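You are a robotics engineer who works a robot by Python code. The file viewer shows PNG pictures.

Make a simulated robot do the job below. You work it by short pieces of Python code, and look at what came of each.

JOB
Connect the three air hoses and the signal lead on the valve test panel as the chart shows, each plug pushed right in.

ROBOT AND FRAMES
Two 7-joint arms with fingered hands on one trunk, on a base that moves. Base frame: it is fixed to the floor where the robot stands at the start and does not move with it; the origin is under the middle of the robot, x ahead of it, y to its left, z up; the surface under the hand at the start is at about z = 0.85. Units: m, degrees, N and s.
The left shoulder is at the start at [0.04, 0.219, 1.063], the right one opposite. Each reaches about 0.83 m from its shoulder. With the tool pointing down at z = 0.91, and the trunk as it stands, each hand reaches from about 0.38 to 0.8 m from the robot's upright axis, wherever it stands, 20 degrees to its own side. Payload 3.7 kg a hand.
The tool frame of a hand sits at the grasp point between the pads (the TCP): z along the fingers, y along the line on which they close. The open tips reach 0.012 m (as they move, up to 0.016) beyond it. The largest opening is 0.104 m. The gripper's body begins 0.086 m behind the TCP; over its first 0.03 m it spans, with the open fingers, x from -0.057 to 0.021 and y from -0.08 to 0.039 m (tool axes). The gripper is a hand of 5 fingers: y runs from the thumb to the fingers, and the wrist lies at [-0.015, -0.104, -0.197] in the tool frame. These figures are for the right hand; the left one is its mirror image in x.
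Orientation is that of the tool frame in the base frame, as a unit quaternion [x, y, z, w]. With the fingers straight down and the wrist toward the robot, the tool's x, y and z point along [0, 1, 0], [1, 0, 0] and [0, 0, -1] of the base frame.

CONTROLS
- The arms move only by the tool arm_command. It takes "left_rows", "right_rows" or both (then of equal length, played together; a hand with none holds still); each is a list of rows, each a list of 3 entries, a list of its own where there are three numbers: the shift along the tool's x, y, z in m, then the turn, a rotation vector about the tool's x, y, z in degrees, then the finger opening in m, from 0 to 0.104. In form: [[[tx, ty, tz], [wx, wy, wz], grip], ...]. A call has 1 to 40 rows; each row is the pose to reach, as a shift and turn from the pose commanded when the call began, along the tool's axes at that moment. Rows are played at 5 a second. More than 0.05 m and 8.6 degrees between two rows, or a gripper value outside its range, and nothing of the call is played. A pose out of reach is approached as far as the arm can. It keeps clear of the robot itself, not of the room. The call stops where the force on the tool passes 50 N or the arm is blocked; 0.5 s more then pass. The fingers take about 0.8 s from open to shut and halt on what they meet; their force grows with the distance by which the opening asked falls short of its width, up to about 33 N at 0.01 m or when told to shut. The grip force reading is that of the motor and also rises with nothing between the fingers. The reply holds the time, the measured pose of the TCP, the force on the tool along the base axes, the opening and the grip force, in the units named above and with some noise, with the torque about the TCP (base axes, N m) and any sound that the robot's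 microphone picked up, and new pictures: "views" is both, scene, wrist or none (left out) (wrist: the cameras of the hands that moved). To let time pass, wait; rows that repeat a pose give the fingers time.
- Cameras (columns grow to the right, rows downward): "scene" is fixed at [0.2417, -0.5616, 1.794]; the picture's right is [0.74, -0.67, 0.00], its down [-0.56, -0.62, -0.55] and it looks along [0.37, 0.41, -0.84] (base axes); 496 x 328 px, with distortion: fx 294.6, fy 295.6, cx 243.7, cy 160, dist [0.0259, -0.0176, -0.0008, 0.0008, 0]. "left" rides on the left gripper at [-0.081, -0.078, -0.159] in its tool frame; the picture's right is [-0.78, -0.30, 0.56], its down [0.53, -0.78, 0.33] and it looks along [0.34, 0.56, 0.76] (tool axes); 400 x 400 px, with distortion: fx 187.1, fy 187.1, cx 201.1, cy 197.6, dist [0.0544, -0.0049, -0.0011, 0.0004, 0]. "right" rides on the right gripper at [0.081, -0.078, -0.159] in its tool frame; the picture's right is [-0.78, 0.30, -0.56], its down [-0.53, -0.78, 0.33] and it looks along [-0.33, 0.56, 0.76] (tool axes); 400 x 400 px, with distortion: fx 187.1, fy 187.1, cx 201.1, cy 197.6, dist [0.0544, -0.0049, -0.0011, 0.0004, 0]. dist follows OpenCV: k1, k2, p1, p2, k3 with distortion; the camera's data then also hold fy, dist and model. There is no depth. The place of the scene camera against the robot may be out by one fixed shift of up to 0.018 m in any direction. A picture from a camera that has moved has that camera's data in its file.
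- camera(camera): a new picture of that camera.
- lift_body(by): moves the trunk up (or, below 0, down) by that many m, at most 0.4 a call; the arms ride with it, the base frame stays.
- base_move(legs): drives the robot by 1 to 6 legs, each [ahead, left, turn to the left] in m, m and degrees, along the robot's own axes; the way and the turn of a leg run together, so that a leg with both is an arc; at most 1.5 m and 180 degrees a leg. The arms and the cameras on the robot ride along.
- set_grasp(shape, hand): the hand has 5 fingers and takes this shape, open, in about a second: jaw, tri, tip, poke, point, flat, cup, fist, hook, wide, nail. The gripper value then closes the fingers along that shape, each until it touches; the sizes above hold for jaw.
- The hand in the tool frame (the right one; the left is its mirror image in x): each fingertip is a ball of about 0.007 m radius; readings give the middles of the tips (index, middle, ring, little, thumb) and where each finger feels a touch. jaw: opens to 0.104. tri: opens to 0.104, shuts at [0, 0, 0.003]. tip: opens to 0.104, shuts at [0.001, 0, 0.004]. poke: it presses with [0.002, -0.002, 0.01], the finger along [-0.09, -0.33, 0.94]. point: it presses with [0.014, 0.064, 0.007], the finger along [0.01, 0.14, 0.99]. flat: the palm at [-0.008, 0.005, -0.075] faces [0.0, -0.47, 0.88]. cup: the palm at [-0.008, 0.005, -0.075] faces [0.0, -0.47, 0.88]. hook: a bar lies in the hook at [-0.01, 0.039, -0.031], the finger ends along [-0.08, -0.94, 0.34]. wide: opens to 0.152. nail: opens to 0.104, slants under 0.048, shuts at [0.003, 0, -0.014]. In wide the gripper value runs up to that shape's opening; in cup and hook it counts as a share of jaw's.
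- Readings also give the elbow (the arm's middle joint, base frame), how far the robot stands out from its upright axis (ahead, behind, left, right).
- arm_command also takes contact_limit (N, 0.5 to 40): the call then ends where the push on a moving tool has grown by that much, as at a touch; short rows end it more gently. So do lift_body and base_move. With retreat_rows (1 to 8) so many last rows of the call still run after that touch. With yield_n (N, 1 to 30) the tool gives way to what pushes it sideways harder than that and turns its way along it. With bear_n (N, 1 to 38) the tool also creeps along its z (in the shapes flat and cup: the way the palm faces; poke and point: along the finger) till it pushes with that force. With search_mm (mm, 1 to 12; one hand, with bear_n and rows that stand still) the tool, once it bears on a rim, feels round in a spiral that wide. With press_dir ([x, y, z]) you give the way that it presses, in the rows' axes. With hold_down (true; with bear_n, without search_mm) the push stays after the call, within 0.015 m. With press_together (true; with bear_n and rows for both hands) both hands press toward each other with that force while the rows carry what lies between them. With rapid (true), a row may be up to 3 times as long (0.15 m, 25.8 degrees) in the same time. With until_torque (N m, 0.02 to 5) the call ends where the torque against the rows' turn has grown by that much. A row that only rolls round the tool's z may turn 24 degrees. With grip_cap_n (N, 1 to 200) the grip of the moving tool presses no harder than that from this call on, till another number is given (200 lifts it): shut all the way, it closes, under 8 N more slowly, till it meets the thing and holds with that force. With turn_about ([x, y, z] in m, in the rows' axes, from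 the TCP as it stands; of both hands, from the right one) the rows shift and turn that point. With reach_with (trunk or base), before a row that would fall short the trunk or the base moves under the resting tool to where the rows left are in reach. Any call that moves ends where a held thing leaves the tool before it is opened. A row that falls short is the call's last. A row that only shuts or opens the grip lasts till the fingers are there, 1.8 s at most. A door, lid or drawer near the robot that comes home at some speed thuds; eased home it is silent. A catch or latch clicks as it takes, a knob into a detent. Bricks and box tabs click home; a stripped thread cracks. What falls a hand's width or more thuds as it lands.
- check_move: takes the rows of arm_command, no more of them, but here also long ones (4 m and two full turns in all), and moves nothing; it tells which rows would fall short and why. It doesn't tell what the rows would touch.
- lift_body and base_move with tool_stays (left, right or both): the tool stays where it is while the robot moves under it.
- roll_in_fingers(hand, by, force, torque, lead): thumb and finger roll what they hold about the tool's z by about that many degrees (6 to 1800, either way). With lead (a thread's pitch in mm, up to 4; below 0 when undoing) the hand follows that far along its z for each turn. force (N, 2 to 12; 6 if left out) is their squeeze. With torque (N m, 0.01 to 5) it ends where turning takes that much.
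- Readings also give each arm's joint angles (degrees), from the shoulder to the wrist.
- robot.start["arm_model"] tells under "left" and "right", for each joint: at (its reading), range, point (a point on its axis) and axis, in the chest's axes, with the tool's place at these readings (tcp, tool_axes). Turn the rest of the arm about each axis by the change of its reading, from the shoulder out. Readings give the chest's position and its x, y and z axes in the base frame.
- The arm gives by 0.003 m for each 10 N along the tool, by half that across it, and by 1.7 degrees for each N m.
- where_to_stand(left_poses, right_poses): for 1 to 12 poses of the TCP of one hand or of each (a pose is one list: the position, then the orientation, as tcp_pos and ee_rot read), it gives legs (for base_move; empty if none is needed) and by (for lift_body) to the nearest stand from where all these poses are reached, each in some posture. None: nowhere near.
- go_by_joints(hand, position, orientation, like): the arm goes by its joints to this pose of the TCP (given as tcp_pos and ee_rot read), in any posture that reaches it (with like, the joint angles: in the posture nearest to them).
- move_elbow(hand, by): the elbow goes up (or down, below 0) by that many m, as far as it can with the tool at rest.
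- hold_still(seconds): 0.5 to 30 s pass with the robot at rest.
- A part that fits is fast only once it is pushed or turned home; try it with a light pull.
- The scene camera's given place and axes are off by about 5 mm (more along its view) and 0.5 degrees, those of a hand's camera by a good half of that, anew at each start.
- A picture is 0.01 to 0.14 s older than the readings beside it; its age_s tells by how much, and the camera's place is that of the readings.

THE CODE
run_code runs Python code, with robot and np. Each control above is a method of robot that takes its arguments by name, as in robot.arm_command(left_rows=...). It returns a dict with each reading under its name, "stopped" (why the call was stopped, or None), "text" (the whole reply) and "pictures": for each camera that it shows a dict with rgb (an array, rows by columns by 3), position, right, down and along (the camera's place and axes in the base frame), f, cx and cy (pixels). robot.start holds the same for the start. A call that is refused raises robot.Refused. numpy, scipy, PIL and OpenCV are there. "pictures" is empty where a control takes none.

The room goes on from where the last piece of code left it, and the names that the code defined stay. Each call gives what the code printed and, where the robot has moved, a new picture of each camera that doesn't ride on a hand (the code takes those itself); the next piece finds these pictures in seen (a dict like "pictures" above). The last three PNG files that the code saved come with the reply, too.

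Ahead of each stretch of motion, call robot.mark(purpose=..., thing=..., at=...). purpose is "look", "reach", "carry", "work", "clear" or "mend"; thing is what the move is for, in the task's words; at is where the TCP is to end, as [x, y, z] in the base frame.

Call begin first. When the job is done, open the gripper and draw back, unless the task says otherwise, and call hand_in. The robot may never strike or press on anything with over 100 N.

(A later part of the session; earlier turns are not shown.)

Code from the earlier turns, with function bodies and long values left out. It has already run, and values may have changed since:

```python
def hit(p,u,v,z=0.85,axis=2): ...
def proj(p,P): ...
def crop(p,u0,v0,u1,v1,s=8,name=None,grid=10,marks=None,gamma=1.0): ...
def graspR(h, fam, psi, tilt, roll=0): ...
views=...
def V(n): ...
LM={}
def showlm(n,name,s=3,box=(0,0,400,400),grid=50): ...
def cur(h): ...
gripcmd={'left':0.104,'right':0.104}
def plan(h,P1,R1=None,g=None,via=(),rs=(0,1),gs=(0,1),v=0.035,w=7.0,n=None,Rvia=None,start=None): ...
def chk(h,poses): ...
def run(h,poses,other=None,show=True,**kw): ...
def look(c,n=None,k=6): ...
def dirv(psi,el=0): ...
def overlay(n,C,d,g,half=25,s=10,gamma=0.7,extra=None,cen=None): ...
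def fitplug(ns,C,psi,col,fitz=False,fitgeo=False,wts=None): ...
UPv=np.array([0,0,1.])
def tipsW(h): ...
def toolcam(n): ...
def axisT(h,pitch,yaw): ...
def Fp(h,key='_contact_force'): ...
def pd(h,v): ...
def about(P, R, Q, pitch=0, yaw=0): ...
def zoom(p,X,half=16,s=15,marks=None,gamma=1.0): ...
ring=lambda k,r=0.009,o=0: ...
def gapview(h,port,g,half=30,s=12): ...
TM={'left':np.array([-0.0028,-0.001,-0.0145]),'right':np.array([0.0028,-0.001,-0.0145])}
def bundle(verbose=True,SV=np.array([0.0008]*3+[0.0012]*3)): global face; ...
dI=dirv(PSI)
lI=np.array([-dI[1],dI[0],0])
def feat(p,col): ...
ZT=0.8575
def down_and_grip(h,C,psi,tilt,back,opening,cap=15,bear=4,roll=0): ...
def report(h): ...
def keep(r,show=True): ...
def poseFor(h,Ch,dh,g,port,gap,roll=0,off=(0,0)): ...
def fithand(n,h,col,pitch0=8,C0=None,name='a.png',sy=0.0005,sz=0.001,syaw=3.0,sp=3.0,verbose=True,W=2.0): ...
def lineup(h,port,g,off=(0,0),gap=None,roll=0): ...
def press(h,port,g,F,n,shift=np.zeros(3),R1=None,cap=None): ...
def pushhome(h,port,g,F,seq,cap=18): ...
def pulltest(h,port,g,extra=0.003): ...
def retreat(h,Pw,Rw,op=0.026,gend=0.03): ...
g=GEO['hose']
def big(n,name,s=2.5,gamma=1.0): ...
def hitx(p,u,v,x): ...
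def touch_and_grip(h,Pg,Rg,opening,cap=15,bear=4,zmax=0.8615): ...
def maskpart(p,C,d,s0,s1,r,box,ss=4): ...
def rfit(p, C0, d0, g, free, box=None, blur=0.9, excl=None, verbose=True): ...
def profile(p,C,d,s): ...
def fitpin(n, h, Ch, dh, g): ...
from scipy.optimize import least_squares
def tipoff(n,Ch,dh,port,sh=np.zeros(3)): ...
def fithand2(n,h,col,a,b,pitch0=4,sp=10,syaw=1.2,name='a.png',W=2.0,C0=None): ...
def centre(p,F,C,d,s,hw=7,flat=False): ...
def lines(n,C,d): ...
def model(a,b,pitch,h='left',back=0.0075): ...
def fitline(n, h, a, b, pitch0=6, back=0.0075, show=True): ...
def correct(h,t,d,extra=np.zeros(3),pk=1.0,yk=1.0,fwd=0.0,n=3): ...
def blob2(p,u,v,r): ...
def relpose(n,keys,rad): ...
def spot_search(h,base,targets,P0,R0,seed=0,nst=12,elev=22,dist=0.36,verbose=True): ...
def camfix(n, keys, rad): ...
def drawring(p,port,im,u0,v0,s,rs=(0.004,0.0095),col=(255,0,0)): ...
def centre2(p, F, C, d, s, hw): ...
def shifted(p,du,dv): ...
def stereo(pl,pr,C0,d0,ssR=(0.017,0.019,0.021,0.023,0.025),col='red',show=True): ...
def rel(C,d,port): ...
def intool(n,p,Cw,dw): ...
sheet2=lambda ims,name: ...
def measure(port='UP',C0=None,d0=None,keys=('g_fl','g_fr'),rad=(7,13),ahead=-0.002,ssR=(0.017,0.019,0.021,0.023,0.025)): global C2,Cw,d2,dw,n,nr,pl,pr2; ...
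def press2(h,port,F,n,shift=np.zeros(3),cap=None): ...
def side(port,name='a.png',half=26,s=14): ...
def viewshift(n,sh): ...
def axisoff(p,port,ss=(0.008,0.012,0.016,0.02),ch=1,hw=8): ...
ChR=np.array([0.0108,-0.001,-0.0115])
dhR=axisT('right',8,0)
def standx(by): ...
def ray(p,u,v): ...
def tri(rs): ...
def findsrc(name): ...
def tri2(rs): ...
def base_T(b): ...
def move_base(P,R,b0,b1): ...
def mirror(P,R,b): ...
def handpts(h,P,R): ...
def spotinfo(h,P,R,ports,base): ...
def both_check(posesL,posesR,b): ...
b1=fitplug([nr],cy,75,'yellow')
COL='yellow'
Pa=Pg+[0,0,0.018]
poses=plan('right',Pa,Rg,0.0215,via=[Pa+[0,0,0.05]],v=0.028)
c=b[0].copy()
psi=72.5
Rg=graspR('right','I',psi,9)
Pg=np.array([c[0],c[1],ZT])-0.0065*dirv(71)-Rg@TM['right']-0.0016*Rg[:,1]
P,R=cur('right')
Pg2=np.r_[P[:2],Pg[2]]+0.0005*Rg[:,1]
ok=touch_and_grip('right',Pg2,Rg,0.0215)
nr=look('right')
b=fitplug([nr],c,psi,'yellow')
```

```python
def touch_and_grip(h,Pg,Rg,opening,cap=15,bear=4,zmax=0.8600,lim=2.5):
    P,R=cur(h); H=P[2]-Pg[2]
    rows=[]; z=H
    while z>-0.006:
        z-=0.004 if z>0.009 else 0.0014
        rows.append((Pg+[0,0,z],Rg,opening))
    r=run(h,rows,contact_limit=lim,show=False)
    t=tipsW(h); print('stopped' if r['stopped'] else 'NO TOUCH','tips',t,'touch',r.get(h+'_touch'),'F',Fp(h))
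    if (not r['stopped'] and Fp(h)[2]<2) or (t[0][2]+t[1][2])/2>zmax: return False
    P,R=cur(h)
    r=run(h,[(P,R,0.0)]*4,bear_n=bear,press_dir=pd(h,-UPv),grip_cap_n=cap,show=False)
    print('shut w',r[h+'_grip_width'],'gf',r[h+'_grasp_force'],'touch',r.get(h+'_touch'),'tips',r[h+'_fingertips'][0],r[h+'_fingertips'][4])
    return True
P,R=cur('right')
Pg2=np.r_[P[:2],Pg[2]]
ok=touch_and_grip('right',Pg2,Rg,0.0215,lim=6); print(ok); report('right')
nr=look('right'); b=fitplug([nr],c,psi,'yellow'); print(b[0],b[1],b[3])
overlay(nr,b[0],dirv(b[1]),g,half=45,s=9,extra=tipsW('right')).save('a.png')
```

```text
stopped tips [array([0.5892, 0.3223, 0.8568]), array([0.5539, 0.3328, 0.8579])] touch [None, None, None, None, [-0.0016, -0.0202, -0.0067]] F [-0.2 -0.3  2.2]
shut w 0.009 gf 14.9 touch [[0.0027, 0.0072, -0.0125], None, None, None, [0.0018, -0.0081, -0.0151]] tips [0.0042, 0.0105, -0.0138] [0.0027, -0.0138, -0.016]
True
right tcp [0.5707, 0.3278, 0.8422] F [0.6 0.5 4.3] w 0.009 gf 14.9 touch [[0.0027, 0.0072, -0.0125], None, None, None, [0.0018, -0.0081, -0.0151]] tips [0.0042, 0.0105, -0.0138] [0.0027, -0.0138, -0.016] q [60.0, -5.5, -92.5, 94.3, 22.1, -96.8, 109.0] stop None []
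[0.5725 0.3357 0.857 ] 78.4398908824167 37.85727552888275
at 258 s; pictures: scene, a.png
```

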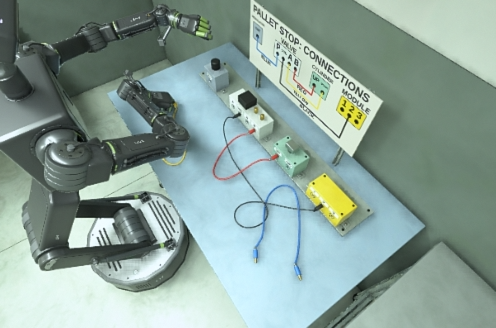

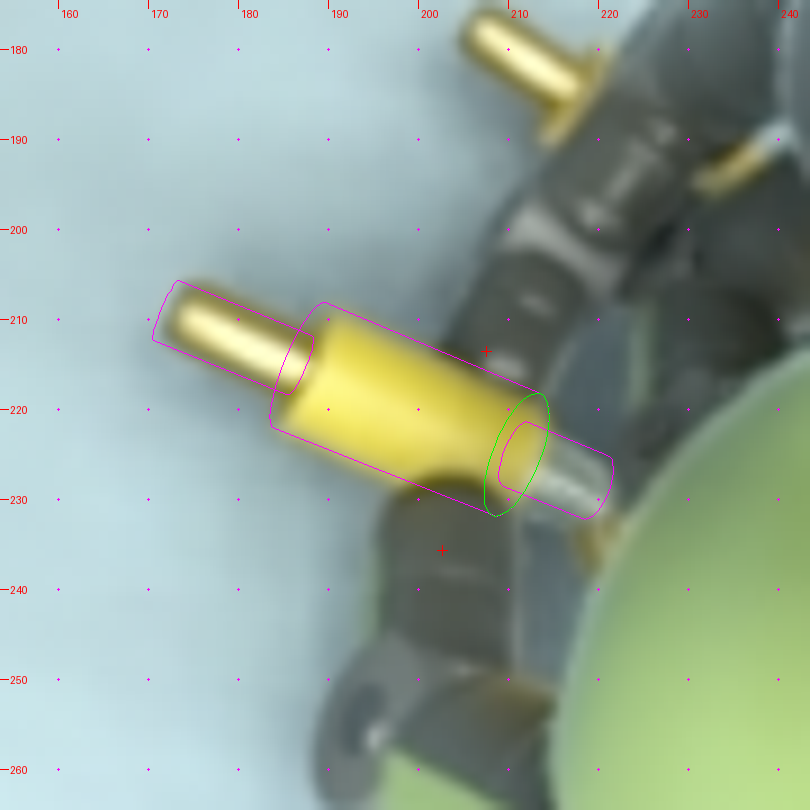

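```python
p=V(nr); A1=hit(p,207,177.3,0.857); A2=hit(p,218,184.3,0.857); dd=(A1-A2)/np.linalg.norm(A1-A2); psiF=np.degrees(np.arctan2(dd[1],dd[0]))
cF=A2-dd*0.014; print(A1,A2,psiF,cF)
P,R=cur('right'); yv=R[:,1]*[1,1,0]; print('lateral gap',(cF-b[0])@yv)
RgF=graspR('right','I',psiF,9); PgF=np.array([cF[0],cF[1],ZT])-0.0065*dirv(psiF)-RgF@TM['right']
S1=P-yv*0.028+UPv*0.0035
rows=[(P+UPv*0.004-yv*0.003,R,0.0),(P+UPv*0.005-yv*0.013,R,0.0),(P+UPv*0.0045-yv*0.024,R,0.0),(S1,R,0.0),(S1,R,0.0215)]
gripcmd['right']=0.0215
Pa=PgF+UPv*0.02
rows+=plan('right',Pa,RgF,0.0215,via=[S1+UPv*0.03,Pa+UPv*0.012],v=0.02,start=(S1,R))
chk('right',rows)
```

```text
[0.6238 0.328  0.857 ] [0.6188 0.3143 0.857 ] 70.01328407459172 [0.614  0.3011 0.857 ]
lateral gap 0.05004323814028855
12 rows: every row is in reach
right fingertips at the last pose, as now bent (base frame): [[0.623, 0.292, 0.875], [0.605, 0.278, 0.917], [0.596, 0.263, 0.921], [0.591, 0.252, 0.924], [0.601, 0.299, 0.877]]
at 258 s; pictures: scene
```

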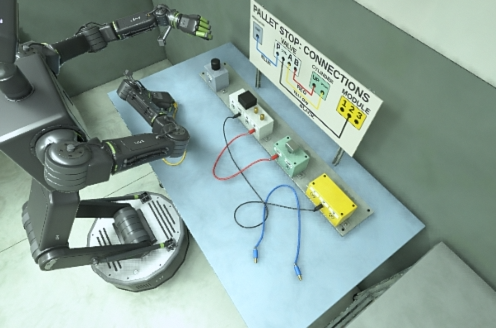

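```python
robot.mark(purpose='mend',thing='yellow hose: move the near plug aside so the thumb fits beside the far plug',at=[float(x) for x in S1])
gripcmd['right']=0.0
r=run('right',rows[:5],show=False); print(r['stopped'])
robot.mark(purpose='reach',thing='yellow hose, plug for cylinder DOWN',at=[float(x) for x in PgF])
P,R=cur('right')
r=run('right',plan('right',Pa,RgF,0.0215,via=[P+UPv*0.03,Pa+UPv*0.012],v=0.02),show=False); report('right')
nr=look('right'); b=fitplug([nr],cF,psiF,'yellow'); P,R=cur('right'); print(b[0],b[1],b[3],'in tool',R.T@(b[0]-P),tipsW('right'))
overlay(nr,b[0],dirv(b[1]),g,half=50,s=8,extra=tipsW('right')).save('a.png'); big(nr,'b.png',2)
```

```text
None
right tcp [0.6147, 0.293, 0.8629] F [0.3 0.1 0.5] w 0.0219 gf 0.0 touch None tips [0.0023, 0.0184, -0.0148] [0.001, -0.0193, -0.0146] q [62.6, -0.9, -87.4, 93.3, 24.6, -94.9, 104.3] stop None []
[0.6144 0.3025 0.857 ] 66.32201961945226 40.9163246991767 in tool [ 0.0078 -0.0035  0.0072] [array([0.632 , 0.2867, 0.8779]), array([0.5961, 0.2984, 0.8775])]
at 262 s; pictures: scene, a.png, b.png
```

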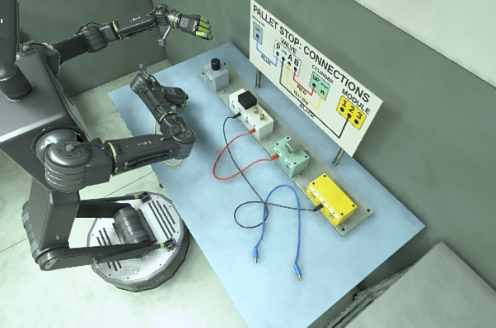

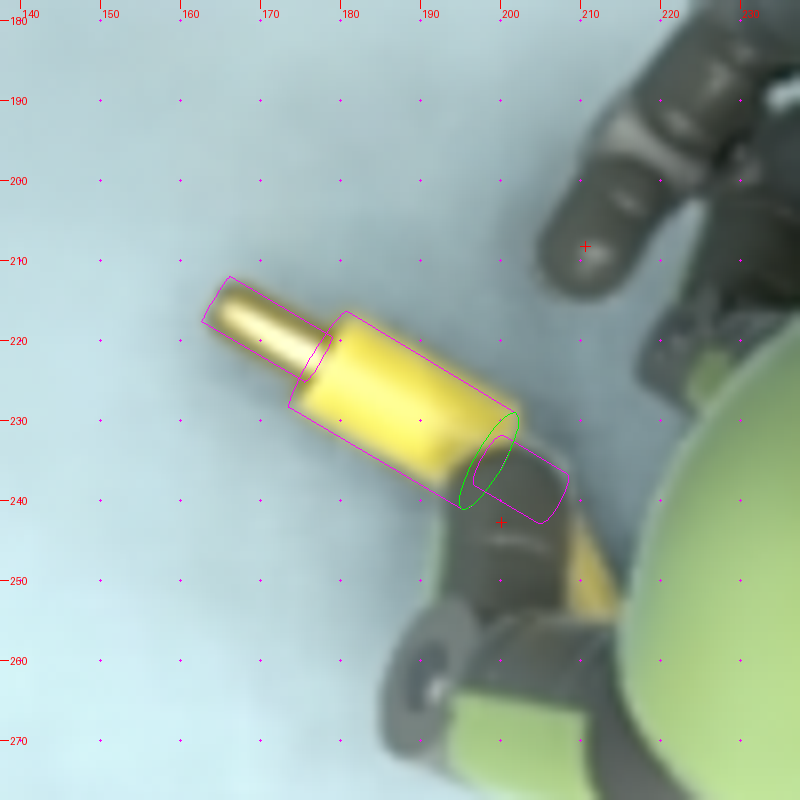

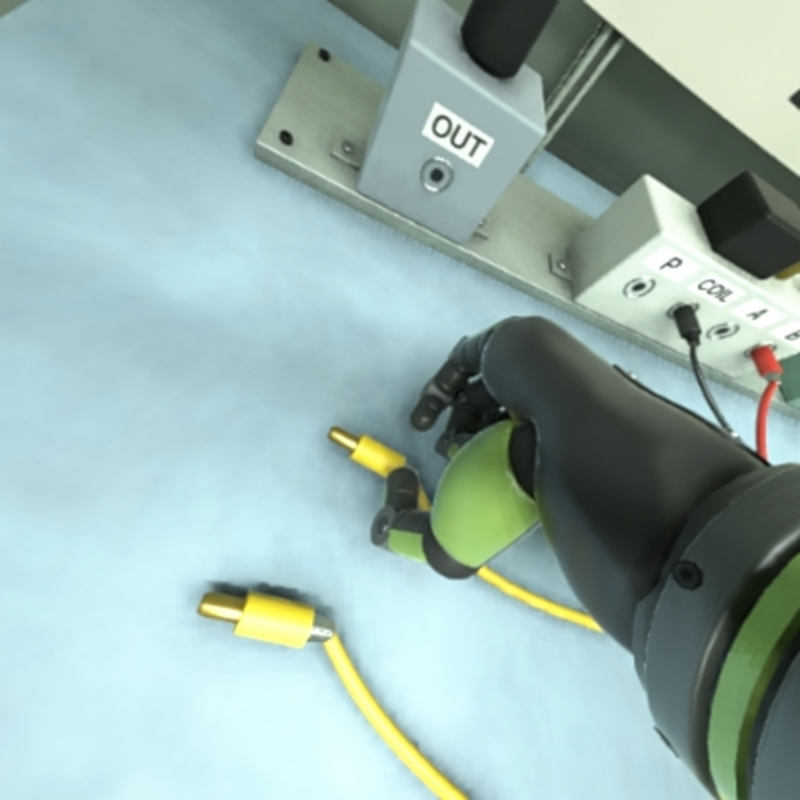

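```python
vOUT=nr; print(nr)
c=b[0].copy(); psi=67.5
Rg=graspR('right','I',psi,9); Pg=np.array([c[0],c[1],ZT])-0.0065*dirv(66.5)-Rg@TM['right']
ok=touch_and_grip('right',Pg,Rg,0.0215,lim=3.5); print(ok); report('right')
if ok:
    PD,RD=poseFor('right',ChR,dhR,g,'DOWN',0.0)
    robot.mark(purpose='carry',thing='yellow hose, plug for cylinder DOWN',at=[float(x) for x in PD])
    P,R=cur('right')
    r=run('right',[(P+[0,0,z],R,0.0) for z in [0.004,0.011,0.02,0.031]],show=False); report('right')
nr=look('right'); Ch,dh,im=fithand(nr,'right','yellow',syaw=6,pitch0=8.5,sp=1.5)
```

```text
R135
stopped tips [array([0.6279, 0.2881, 0.8572]), array([0.5926, 0.3014, 0.8569])] touch [[0.0009, 0.0186, -0.0075], None, None, None, [-0.0025, -0.0211, -0.0082]] F [-0.3 -0.5  1.2]
shut w 0.0093 gf 14.8 touch [[0.0032, 0.0066, -0.014], None, None, None, [0.002, -0.0088, -0.0146]] tips [0.004, 0.0102, -0.014] [0.0028, -0.0132, -0.016]
True
right tcp [0.6112, 0.2951, 0.8421] F [-1.  -0.   4.9] w 0.0093 gf 14.8 touch [[0.0032, 0.0066, -0.014], None, None, None, [0.002, -0.0088, -0.0146]] tips [0.004, 0.0102, -0.014] [0.0028, -0.0132, -0.016] q [60.8, -2.2, -89.3, 90.8, 23.0, -94.7, 107.6] stop None []
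right tcp [0.6101, 0.2954, 0.8704] F [ 0.5 -0.3 -0.2] w 0.0094 gf 7.3 touch [[0.0028, 0.0061, -0.0144], None, None, None, [0.0035, -0.0073, -0.0148]] tips [0.0044, 0.0103, -0.014] [0.0028, -0.0132, -0.016] q [62.8, -2.2, -86.5, 93.5, 24.9, -98.4, 106.3] stop None []
in hand C [ 0.0125 -0.0003 -0.0141] pitch 8.5 yaw -6.2 score 27.6 touch mid [ 0.0032 -0.0006 -0.0146] tip [ 0.04   -0.0033 -0.01  ]
at 267 s; pictures: scene, a.png
```

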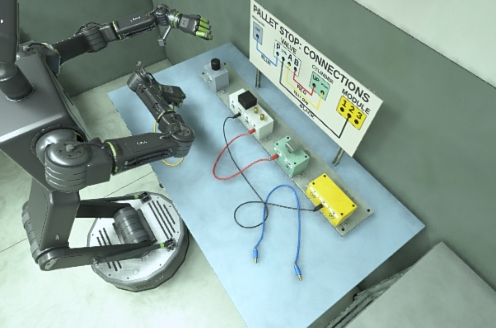

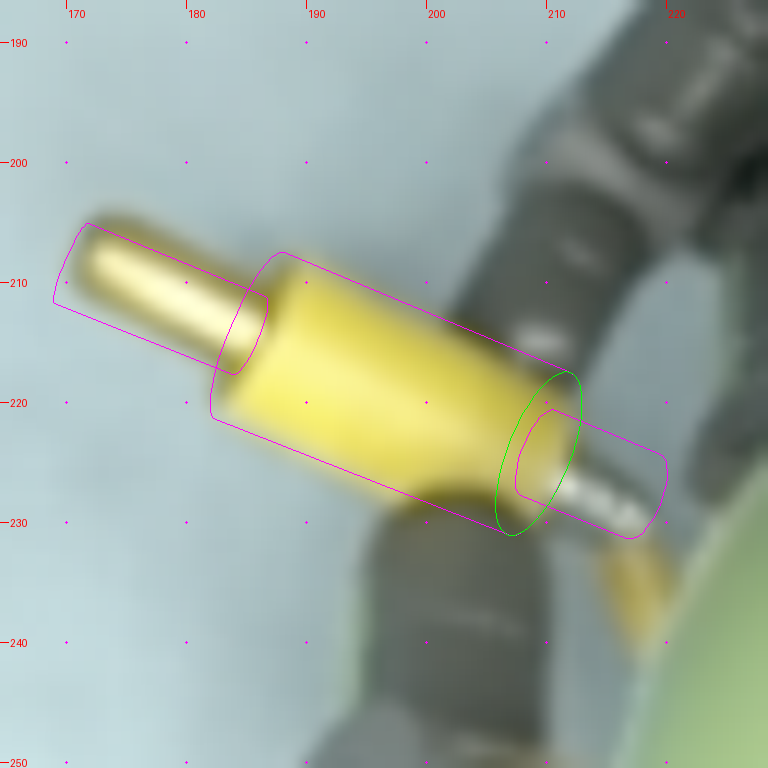

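```python
Ch=np.array([0.012,-0.001,-0.0128]); dh=axisT('right',8,-1)
Pp,Rp=poseFor('right',Ch,dh,g,'DOWN',0.023)
P,R=cur('right')
poses=plan('right',Pp,Rp,0.0,via=[P+[0.01,-0.03,0.075],np.array([0.63,0.05,0.96]),np.array([0.585,-0.26,0.95]),Pp-dI*0.05+UPv*0.005],v=0.025,w=4.5,rs=(0.02,0.75))
r=chk('right',poses); print(np.round(np.array([p_[0] for p_ in poses])[::3],3))
if 'every row' in r['text']:
    r=run('right',poses,show=False); report('right')
    nr=look('right'); showlm(nr,'a.png'); n=look('left',k=12); crop(V(n),290,25,350,85,13,'b.png',grid=10,gamma=0.8,marks=proj(V(n),np.array([LM['DOWN'],LM['UP']])))
    ns=look('scene',k=12); big(ns,'c.png',3)
```

```text
26 rows: every row is in reach
right fingertips at the last pose, as now bent (base frame): [[0.676, -0.258, 0.9], [0.66, -0.242, 0.943], [0.643, -0.236, 0.948], [0.631, -0.233, 0.95], [0.679, -0.234, 0.902]]
[[ 0.611  0.291  0.878]
 [ 0.616  0.235  0.914]
 [ 0.617  0.162  0.931]
 [ 0.617  0.088  0.939]
 [ 0.616  0.014  0.941]
 [ 0.615 -0.061  0.938]
 [ 0.616 -0.135  0.931]
 [ 0.626 -0.207  0.914]
 [ 0.668 -0.246  0.886]]
right tcp [0.6766, -0.2489, 0.8863] F [-0.3 -0.5  0.5] w 0.0092 gf 6.9 touch [[0.0031, 0.0061, -0.0144], None, None, None, [0.0036, -0.0082, -0.0153]] tips [0.0028, 0.0106, -0.0139] [0.0024, -0.0134, -0.0154] q [81.8, 44.8, -96.4, 75.2, 52.5, -91.8, 128.5] stop None []
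at 274 s; pictures: scene, a.png, b.png, c.png
```

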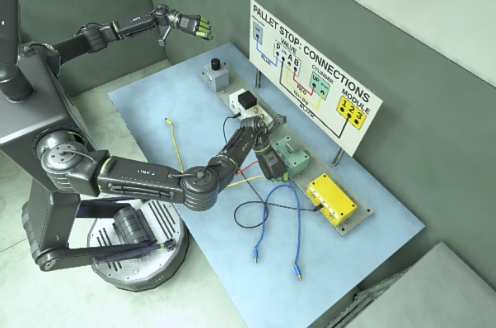

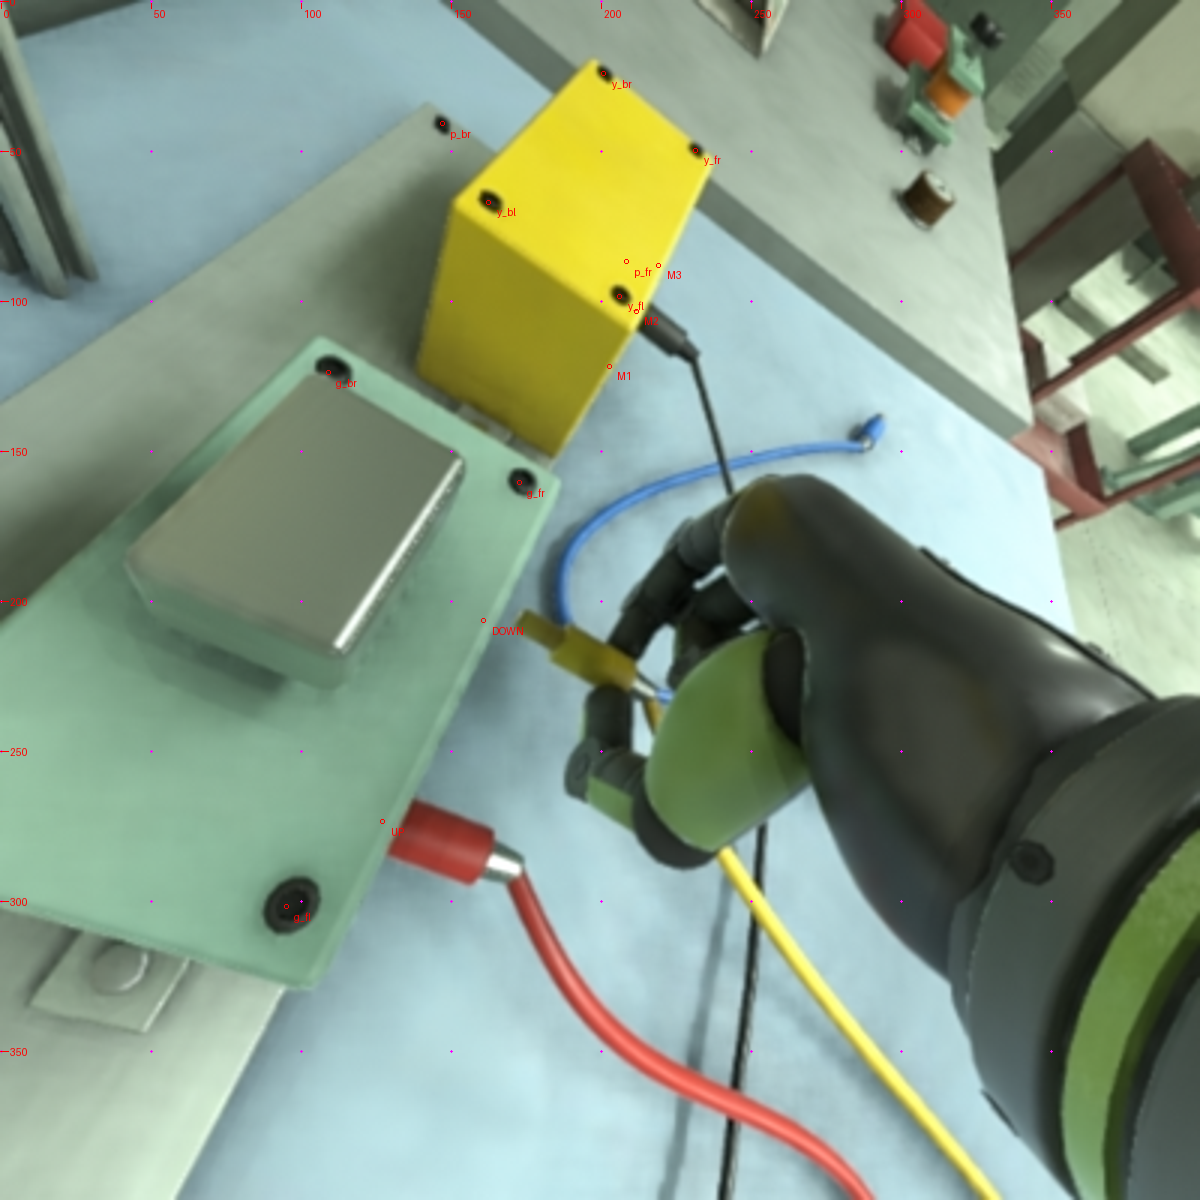

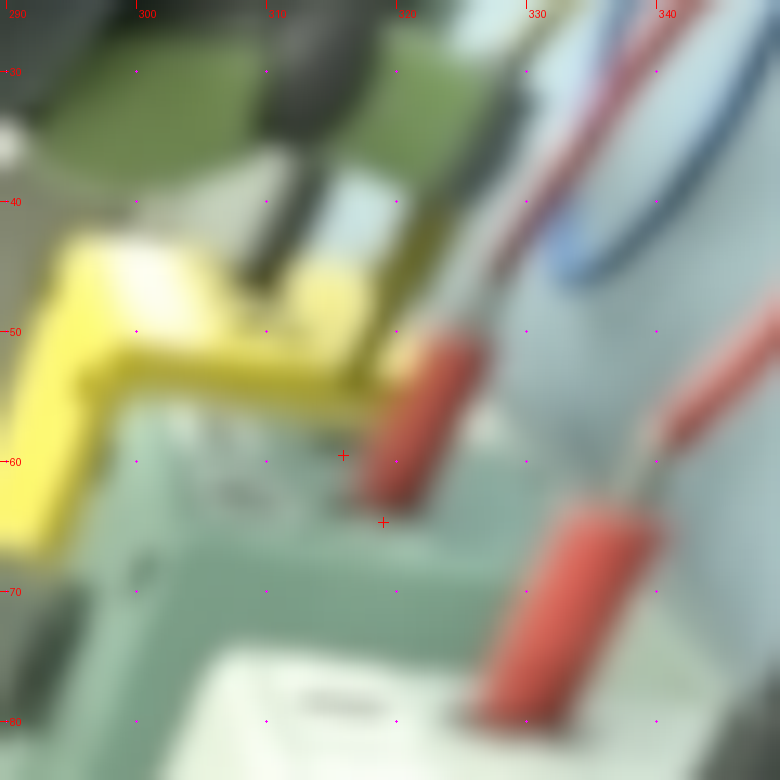

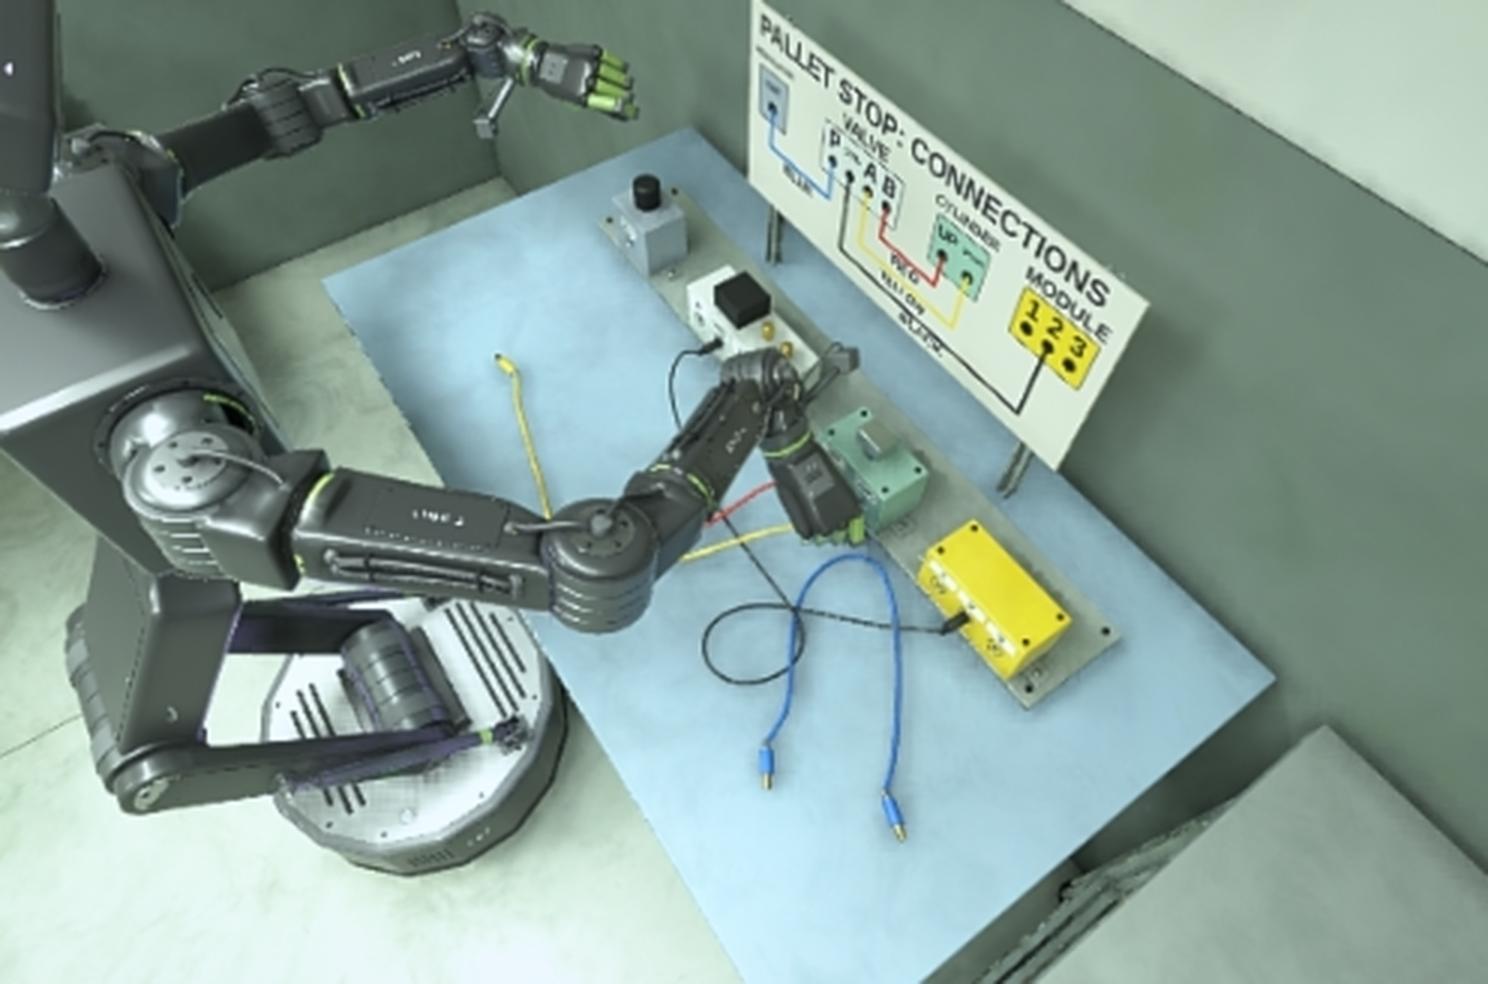

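```python
def stereo2(specs,C0,d0,prior=None,iters=2,show=True):
    C,d=C0,d0
    for it in range(iters):
        pts=[]
        for p,F,ss_,sig,wexp in specs:
            for s,hw,w0 in ss_:
                o,w,q=centre(p,F,C,d,s,hw)
                ok=np.isfinite(o) and (w0 is None or abs(w-w0)<wexp)
                if ok: pts.append((p,q,sig,s))
                if show and it==iters-1: print('s%.0f:%.2f/%.1f%s'%(s*1e3,o,w,'' if ok else 'x'),end=' ')
        def un(x):
            d=d0+np.radians(x[2])*lI+np.radians(x[3])*UPv; d/=np.linalg.norm(d); return C0+(x[0]*lI+x[1]*UPv)*1e-3,d
        def f(x):
            C,d=un(x); o=[]
            for p,q,sig,s in pts:
                L=proj(p,np.array([C+d*(s-0.002),C+d*(s+0.002)])); t=(L[1]-L[0])/np.linalg.norm(L[1]-L[0]); o.append((q-L[0])@np.array([t[1],-t[0]])/sig)
            return np.r_[o,x[:2]/4,x[2]/6,(x[3] if prior is None else (np.degrees(d[2])-prior[0])/prior[1]*4)/4]
        x=least_squares(f,np.zeros(4)).x; C,d=un(x)
    if show: print('\nres',np.round(f(x)[:-4],1))
    return C,d
def alignto(p,port,ss,ch,hw):
    # shift the picture so that a seated plug lies on its socket's axis
    o=axisoff(p,port,ss=ss,ch=ch,hw=hw); q=proj(p,np.array([LM[port]-dI*0.015,LM[port]-dI*0.014])); t=(q[1]-q[0])/np.linalg.norm(q[1]-q[0]); nr_=np.array([t[1],-t[0]])
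    return shifted(p,*(o*nr_))
sh,res=relpose(nr,['g_fl','g_fr','g_br','y_fl','y_bl'],[13,7,8,5.5,5.5]); print(sh,res)
pw=viewshift(nr,sh); axisoff(pw,'UP',ss=(0.014,0.018,0.022),ch=2,hw=13)
ps_=alignto(V(n),'UP',(0.006,0.01,0.014),1,5); axisoff(ps_,'B',ss=(0.008,0.014,0.02),ch=1,hw=6); axisoff(ps_,'COIL',ss=(0.008,0.014,0.02),ch=1,hw=7)
P,R=cur('right'); C0=P+R@Ch
HS=[(-0.018,6,8.0),(-0.016,6,8.0),(0.005,10.5,13.8),(0.009,10.5,13.8),(0.0165,7,8.0),(0.019,7,8.0),(0.022,7,8.0),(0.024,7,8.0)]
d0=dI-0.08*lI; d0/=np.linalg.norm(d0)
Cw,dw=stereo2([(pw,pw['rgb'][...,2].astype(float),HS,0.15,1.3),(ps_,ps_['rgb'][...,0].astype(float),[(0.015,3.5,None),(0.017,3.5,None),(0.019,3.5,None),(0.021,3.5,None)],0.2,9)],C0-0.001*lI,d0,prior=(0,1.5))
t=rel(Cw,dw,'DOWN'); C2,d2=intool(nr,pw,Cw,dw)
sheet2([overlay(pw,Cw,dw,g,half=32,s=11,gamma=0.6,extra=[LM['DOWN']]),overlay(ps_,Cw,dw,g,half=16,s=22,gamma=0.8,extra=[LM['DOWN'],LM['UP'],LM['UP']-dI*0.026],cen=proj(ps_,LM['DOWN']-dI*0.012)[0])],'a.png')
```

```text
[-0.0007 -0.0004  0.0003] [ 0.08 -0.14  0.11  0.05 -0.66  0.15  0.32  0.06  0.18  0.01]
UP axis off px [[-0.1, 20.45], [-0.11, 20.38], [-0.2, 20.31]]
UP axis off px [[-0.04, 4.77], [0.05, 4.65], [-0.07, 4.84]]
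B axis off px [[0.12, 6.16], [-0.08, 6.35], [-0.26, 6.52]]
COIL axis off px [[-0.33, 8.17], [-0.37, 8.35], [-0.5, 8.56]]
s-18:0.00/7.9 s-16:nan/nanx s5:0.07/14.0 s9:0.01/14.1 s16:-1.01/9.8x s19:0.18/7.3 s22:-0.04/7.7 s24:-0.15/7.8 s15:-0.13/3.3 s17:-0.14/3.2 s19:-0.16/3.2 s21:-0.17/3.2 
res [-0.3  0.3 -0.   1.2 -0.3 -0.9  0.1  0.  -0.1 -0.1]
tip: ahead -7.9 left -3.9 up 3.0; axis yaw -2.5 pitch up 0.1
in hand C [ 0.0122 -0.0009 -0.0144] pitch 8.1 yaw 1.6 tip [ 0.0399 -0.0002 -0.0105]
at 274 s; pictures: a.png
```

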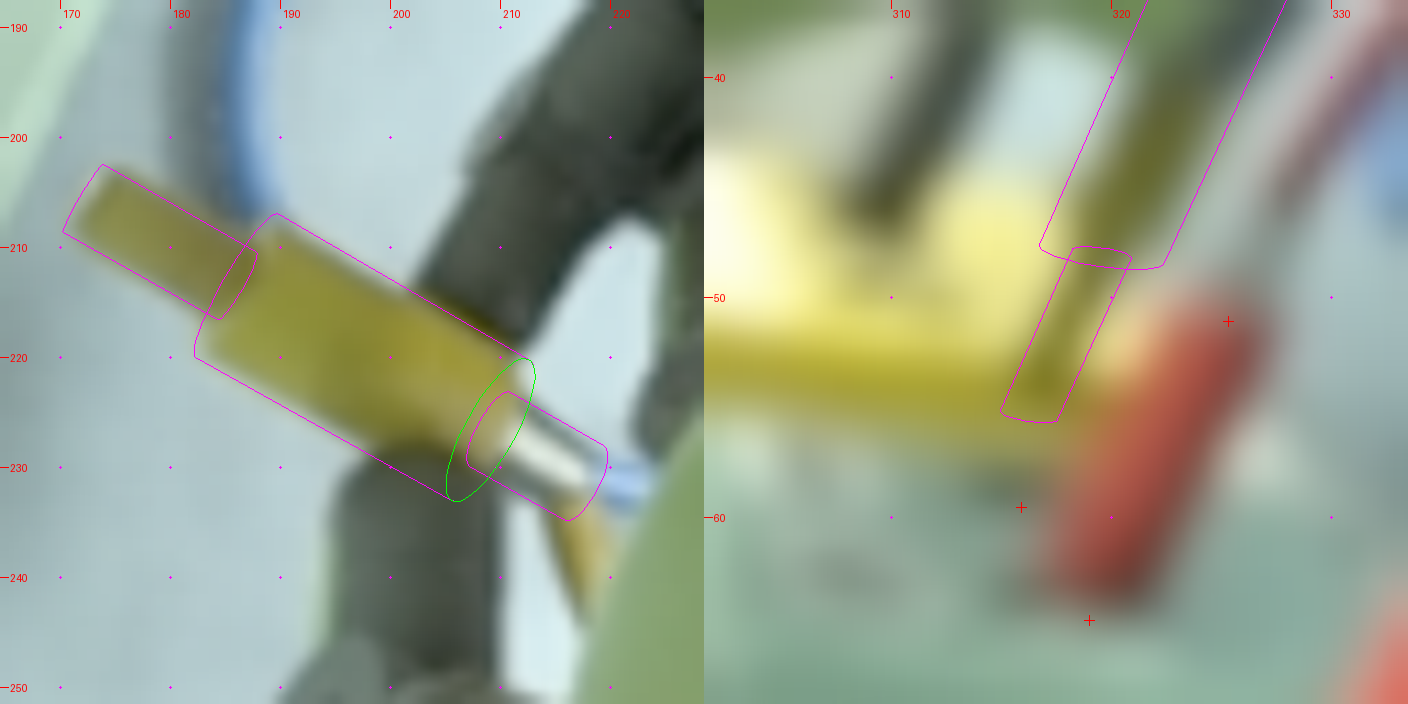

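```python
Ch,dh=C2+[0,-0.0002,0.0004],d2
def correct2(h,t,yaw,pitch,fwd,n=3,**kw):
    P,R=cur(h); Q=P+R@(Ch+dh*0.028); P1,R1=about(P,R,Q,pitch=pitch,yaw=yaw)
    return run(h,plan(h,P1-t+dI*fwd,R1,0.0,n=n),show=False,**kw)
correct2('right',-0.0037*lI+0.0026*UPv,2.3,0,0.004,grip_cap_n=15); report('right')
def measureR(port,ahead,keys=('g_fl','g_fr','g_br','y_fl','y_bl'),rad=(13,7,8,5.5,5.5),sh=None,ref=('UP',(0.006,0.01,0.014),1,5),spot=((0.013,3.5),(0.015,3.5),(0.017,3.5)),ch=0,half=16,prior=(0,1.5)):
    global n,nr,pw,ps_,Cw,dw,C2,d2
    nr=look('right'); n=look('left',k=12)
    if sh is None: sh,res=relpose(nr,list(keys),list(rad)); print(sh,res)
    pw=viewshift(nr,sh); ps_=alignto(V(n),*ref)
    Cw,dw=stereo2([(pw,pw['rgb'][...,2].astype(float),HS,0.15,1.0),(ps_,ps_['rgb'][...,ch].astype(float),[(s,hw,None) for s,hw in spot],0.2,9)],LM[port]-dI*(0.028-ahead),dI,prior=prior)
    t=rel(Cw,dw,port); C2,d2=intool(nr,pw,Cw,dw)
    sheet2([overlay(pw,Cw,dw,g,half=32,s=11,gamma=0.6,extra=[LM[port]]),overlay(ps_,Cw,dw,g,half=half,s=352//half,gamma=0.8,extra=[LM[port],LM[ref[0]],LM[ref[0]]-dI*0.026],cen=proj(ps_,LM[port]-dI*0.012)[0])],'a.png'); return t
t=measureR('DOWN',-0.004)
```

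```text
right tcp [0.6785, -0.2444, 0.8831] F [-0.4  0.9  0.1] w 0.0092 gf 7.2 touch [[0.0023, 0.0062, -0.0146], None, None, None, [0.0021, -0.0084, -0.015]] tips [0.0028, 0.0106, -0.0139] [0.0024, -0.0134, -0.0154] q [81.4, 44.4, -96.5, 75.2, 51.9, -90.6, 127.2] stop None []
[-0.0018  0.0003 -0.    ] [ 0.53 -0.09  0.22  0.31 -1.49 -0.88  0.3   0.41  0.19  0.5 ]
UP axis off px [[0.14, 4.71], [0.29, 4.13], [0.35, 3.9]]
s-18:0.48/7.6 s-16:nan/nanx s5:0.37/14.3 s9:-0.83/16.7x s16:0.49/7.9 s19:0.42/8.0 s22:0.30/7.8 s24:0.19/7.6 s13:-0.04/3.4 s15:0.01/3.3 s17:0.01/3.3 
res [-0.1 -0.2  0.9  0.5 -0.2 -0.9 -0.2  0.1  0.1]
tip: ahead -4.0 left 2.9 up 0.6; axis yaw -0.8 pitch up 0.1
in hand C [ 0.013  -0.0016 -0.0158] pitch 8.0 yaw 2.0 tip [ 0.0407 -0.0006 -0.0119]
at 275 s; pictures: scene, a.png
```

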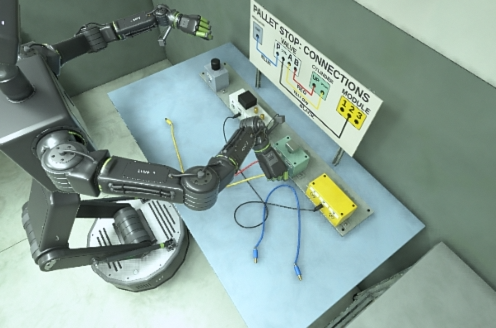

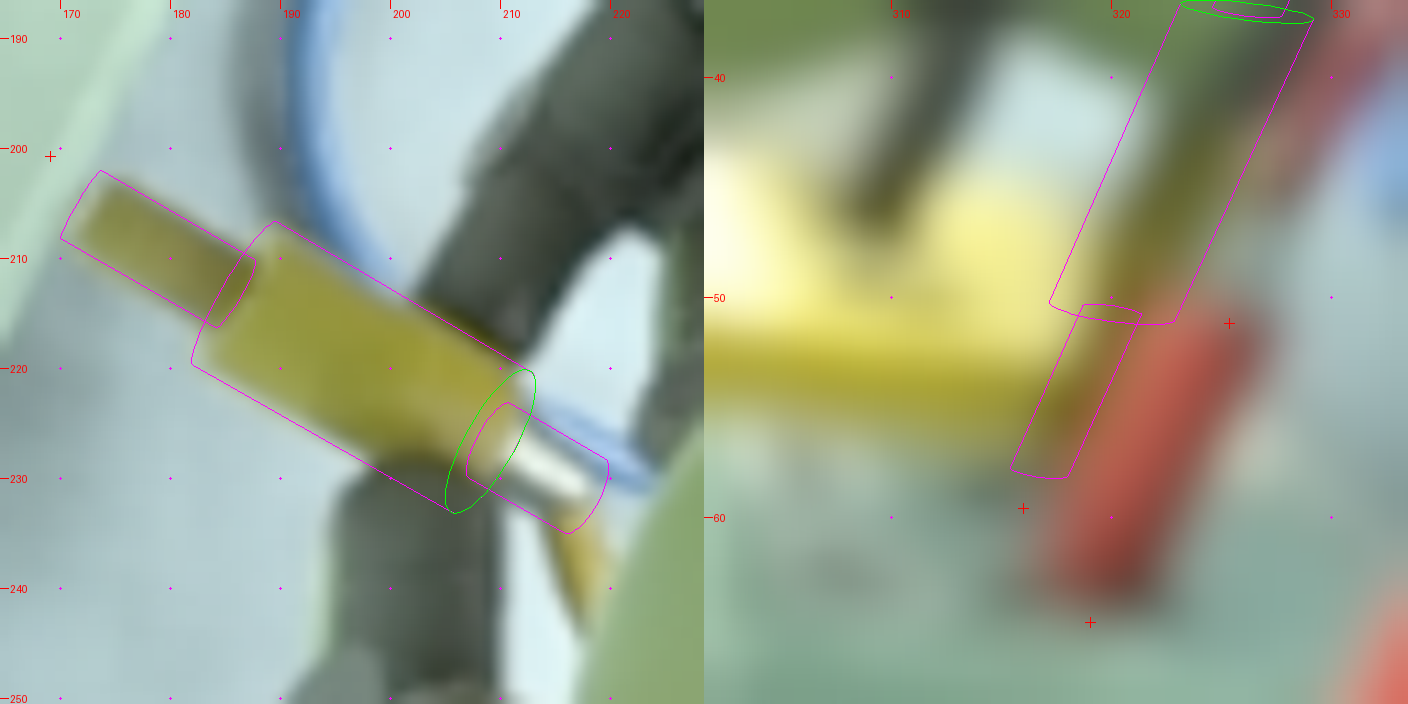

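```python
sh,res=relpose(nr,['g_fl','g_fr','y_fl','y_bl'],[13,7,5.5,5.5]); print(sh,res); pw=viewshift(nr,sh); axisoff(pw,'UP',ss=(0.014,0.018,0.022),ch=2,hw=13)
def handfit(nn,h,z0,pitch0=8.0,Cx=0.012,hs=None):
    # plug pose in the tool frame from the hand's own picture, with height and pitch given
    p=toolcam(nn); F=p['rgb'][...,2].astype(float); Fb=p['rgb'][...,0].astype(float) if COL=='blue' else F; s_=1 if h=='right' else -1
    x=np.array([-1.0,0.0])
    def un(x): return np.array([s_*Cx,x[0]*1e-3,z0]),axisT(h,pitch0,x[1])
    for it in range(3):
        C,d=un(x); pts=[]
        for s,hw,w0 in (hs or HS):
            o,w,q=centre(p,Fb if 0<s<0.012 else F,C,d,s,hw)
            if np.isfinite(o) and abs(w-w0)<1.0: pts.append((s,q))
        def f(x):
            C,d=un(x); L=proj(p,np.array([C-d*0.02,C+d*0.025])); t=(L[1]-L[0])/np.linalg.norm(L[1]-L[0]); return np.r_[[(q-L[0])@np.array([t[1],-t[0]]) for s,q in pts],0.02*x[1]]
        x=least_squares(f,x).x
    C,d=un(x); print('handfit n',len(pts),'C',C,'yaw %.1f'%x[1],'res',np.round(f(x)[:-1],2)); return C,d
def toworld(nn,p,C,d):
    pt=toolcam(nn); Rt=np.array([pt['right'],pt['down'],pt['along']]); Rw=np.array([p['right'],p['down'],p['along']])
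    return np.array(p['position'])+Rw.T@(Rt@(C-pt['position'])),Rw.T@(Rt@d)
Ch,dh=handfit(nr,'right',-0.0142,Cx=0.0115); Cw,dw=toworld(nr,pw,Ch,dh); t=rel(Cw,dw,'DOWN')
sheet2([overlay(pw,Cw,dw,g,half=32,s=11,gamma=0.6,extra=[LM['DOWN']]),overlay(ps_,Cw,dw,g,half=16,s=22,gamma=0.8,extra=[LM['DOWN'],LM['UP'],LM['UP']-dI*0.026],cen=proj(ps_,LM['DOWN']-dI*0.012)[0])],'a.png')
```

```text
[-0.0015  0.0003  0.0003] [-0.16 -0.11 -0.03 -0.01  0.18  0.06 -0.02  0.06]
UP axis off px [[-0.12, 20.02], [-0.17, 19.81], [-0.23, 19.87]]
handfit n 7 C [ 0.0115 -0.0007 -0.0142] yaw 1.8 res [ 0.18 -0.25  0.07  0.11  0.08 -0.08 -0.11]
tip: ahead -5.5 left 1.9 up -1.4; axis yaw -0.6 pitch up 0.1
at 275 s; pictures: a.png
```

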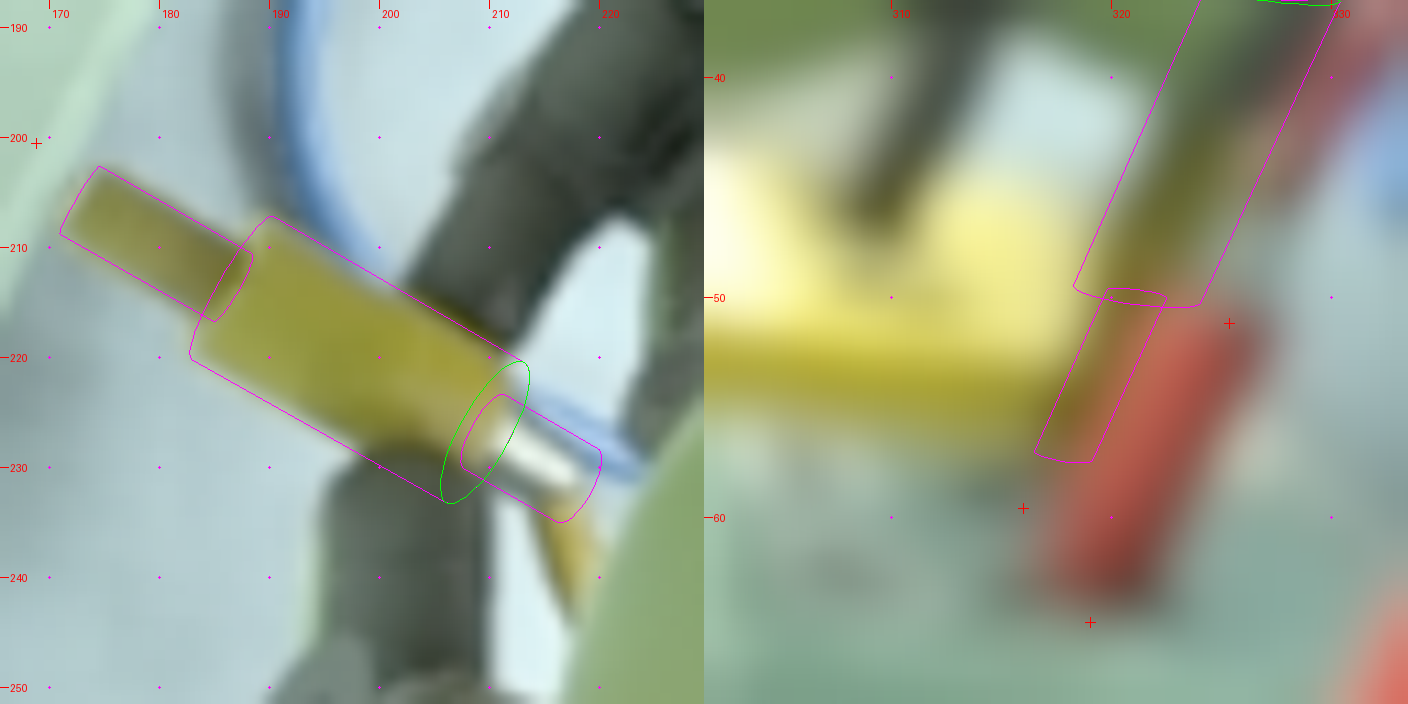

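```python
Ls=[k for k in views if k[0]=='L'][-2:]; print(Ls)
for k in Ls:
    a_=views[k][1]['rgb'].astype(float); print(k)
    for v_ in [44,46,48,50,51]:
        row=a_[v_,312:325,0]*0.5+a_[v_,312:325,1]*0.5; hi=row[1:4].mean(); lo=row[4:].min(); th=(hi+lo)/2 if v_<49 else hi-35
        j=np.argmax(row<th); print('  v',v_,np.round(row).astype(int),'edge %.2f'%(312+j-1+(row[j-1]-th)/(row[j-1]-row[j])))
    axisoff(V(k),'B',ss=(0.008,0.014,0.02),ch=1,hw=6); print(proj(V(k),LM['DOWN']))
# px per mm of height at the pin
print((proj(V(Ls[-1]),LM['DOWN']-dI*0.018+UPv*0.001)-proj(V(Ls[-1]),LM['DOWN']-dI*0.018)),(proj(V(Ls[-1]),LM['DOWN']-dI*0.018+lI*0.001)-proj(V(Ls[-1]),LM['DOWN']-dI*0.018)))
```

```text
['L138', 'L141']
L138
  v 44 [100 153 194 211 210 200 182 152 111  85  82  94 125] edge 310.66
  v 46 [176 221 237 237 233 212 163 114  93  90  98 126 157] edge 318.03
  v 48 [199 227 236 236 235 216 166 110 100 123 144 158 160] edge 317.98
  v 50 [188 201 218 225 215 179 130 120 156 183 182 166 144] edge 316.98
  v 51 [195 202 215 218 198 153 120 145 188 202 182 152 131] edge 316.48
B axis off px [[0.11, 6.16], [-0.1, 6.35], [-0.28, 6.51]]
[[315.9428  59.5587]]
L141
  v 44 [100 156 198 215 214 207 201 196 182 150 107  78  74] edge 313.22
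  v 46 [181 226 241 240 234 223 207 183 149 110  85  80  88] edge 319.74
  v 48 [204 231 240 240 237 230 212 175 128  99  94  96 107] edge 319.21
  v 50 [191 204 221 230 232 226 207 165 115  94 106 118 124] edge 318.56
  v 51 [197 205 219 229 230 224 200 155 109 102 121 130 129] edge 318.39
B axis off px [[0.06, 6.04], [-0.1, 6.25], [-0.38, 6.59]]
[[316.0041  59.6336]]
[[-0.4047 -0.0449]] [[0.0537 0.0703]]
at 275 s; pictures: none, as the robot has not moved
```

```python
correct2('right',0.0024*lI-0.0003*UPv,0.5,0,0.003,n=2)
nr=look('right'); sh,res=relpose(nr,['g_fl','g_fr','y_fl','y_bl'],[13,7,5.5,5.5]); print(sh,res); pw=viewshift(nr,sh); axisoff(pw,'UP',ss=(0.014,0.018,0.022),ch=2,hw=13)
Ch,dh=handfit(nr,'right',-0.0146,Cx=0.0115); Cw,dw=toworld(nr,pw,Ch,dh); t=rel(Cw,dw,'DOWN'); print('perp',0.89*t@lI-0.46*t[2])
n=look('left',k=12); a_=V(n)['rgb'].astype(float)
for v_ in [48,50,51]:
    row=a_[v_,312:325,0]*0.5+a_[v_,312:325,1]*0.5; print(v_,np.round(row).astype(int))
report('right')
```

```text
[-0.0015  0.0006  0.0002] [-0.3  -0.2   0.01  0.02  0.27  0.19  0.16  0.03]
UP axis off px [[-0.05, 20.31], [-0.2, 20.23], [-0.21, 20.15]]
handfit n 7 C [ 0.0115 -0.0008 -0.0146] yaw 1.7 res [ 0.15 -0.17 -0.03  0.1   0.06 -0.06 -0.06]
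tip: ahead -1.8 left -0.2 up -0.9; axis yaw 0.0 pitch up -0.1
perp 0.0002153789194930445
48 [195 224 234 234 232 224 202 161 115  87  81  88 103]
50 [186 197 217 227 227 214 179 130  99 101 115 125 127]
51 [194 201 216 225 225 213 175 124  96 109 128 134 128]
right tcp [0.6819, -0.2476, 0.8829] F [0.5 0.2 0.1] w 0.0092 gf 6.6 touch [[0.0026, 0.0069, -0.0146], None, None, None, [0.0028, -0.0086, -0.0151]] tips [0.0028, 0.0106, -0.0139] [0.0024, -0.0134, -0.0154] q [81.4, 44.1, -96.4, 74.0, 51.9, -89.9, 126.0] stop None []
at 275 s; pictures: scene
```

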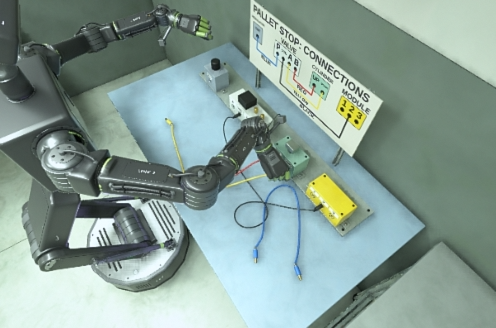

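```python
robot.mark(purpose='work',thing='yellow hose plug into cylinder DOWN',at=[float(x) for x in poseFor('right',Ch,dh,g,'DOWN',0)[0]])
s=press2('right','DOWN',5,8,cap=16)
nr=look('right'); sh,res=relpose(nr,['g_fl','g_fr','y_fl','y_bl'],[13,7,5.5,5.5]); pw=viewshift(nr,sh)
overlay(pw,LM['DOWN']-dI*(0.013+0.010),dI,g,half=32,s=11,gamma=0.6,extra=[LM['DOWN']]).save('a.png')
```

```text
press 5 : gap 10.4 mm, pin tip left 0.2 up -0.4 mean [-1.7 -0.3 -0.2] T [-0.02, -0.09, -0.09]
right tcp [0.69, -0.2483, 0.8826] F [-3.9 -1.6 -0.5] w 0.0082 gf 15.1 touch [[0.0062, 0.0061, -0.0133], None, None, None, [0.0025, -0.007, -0.0145]] tips [0.006, 0.0098, -0.014] [0.002, -0.0133, -0.016] q [81.2, 42.8, -96.1, 71.4, 51.9, -89.4, 125.0] stop None []
at 277 s; pictures: scene, a.png
```

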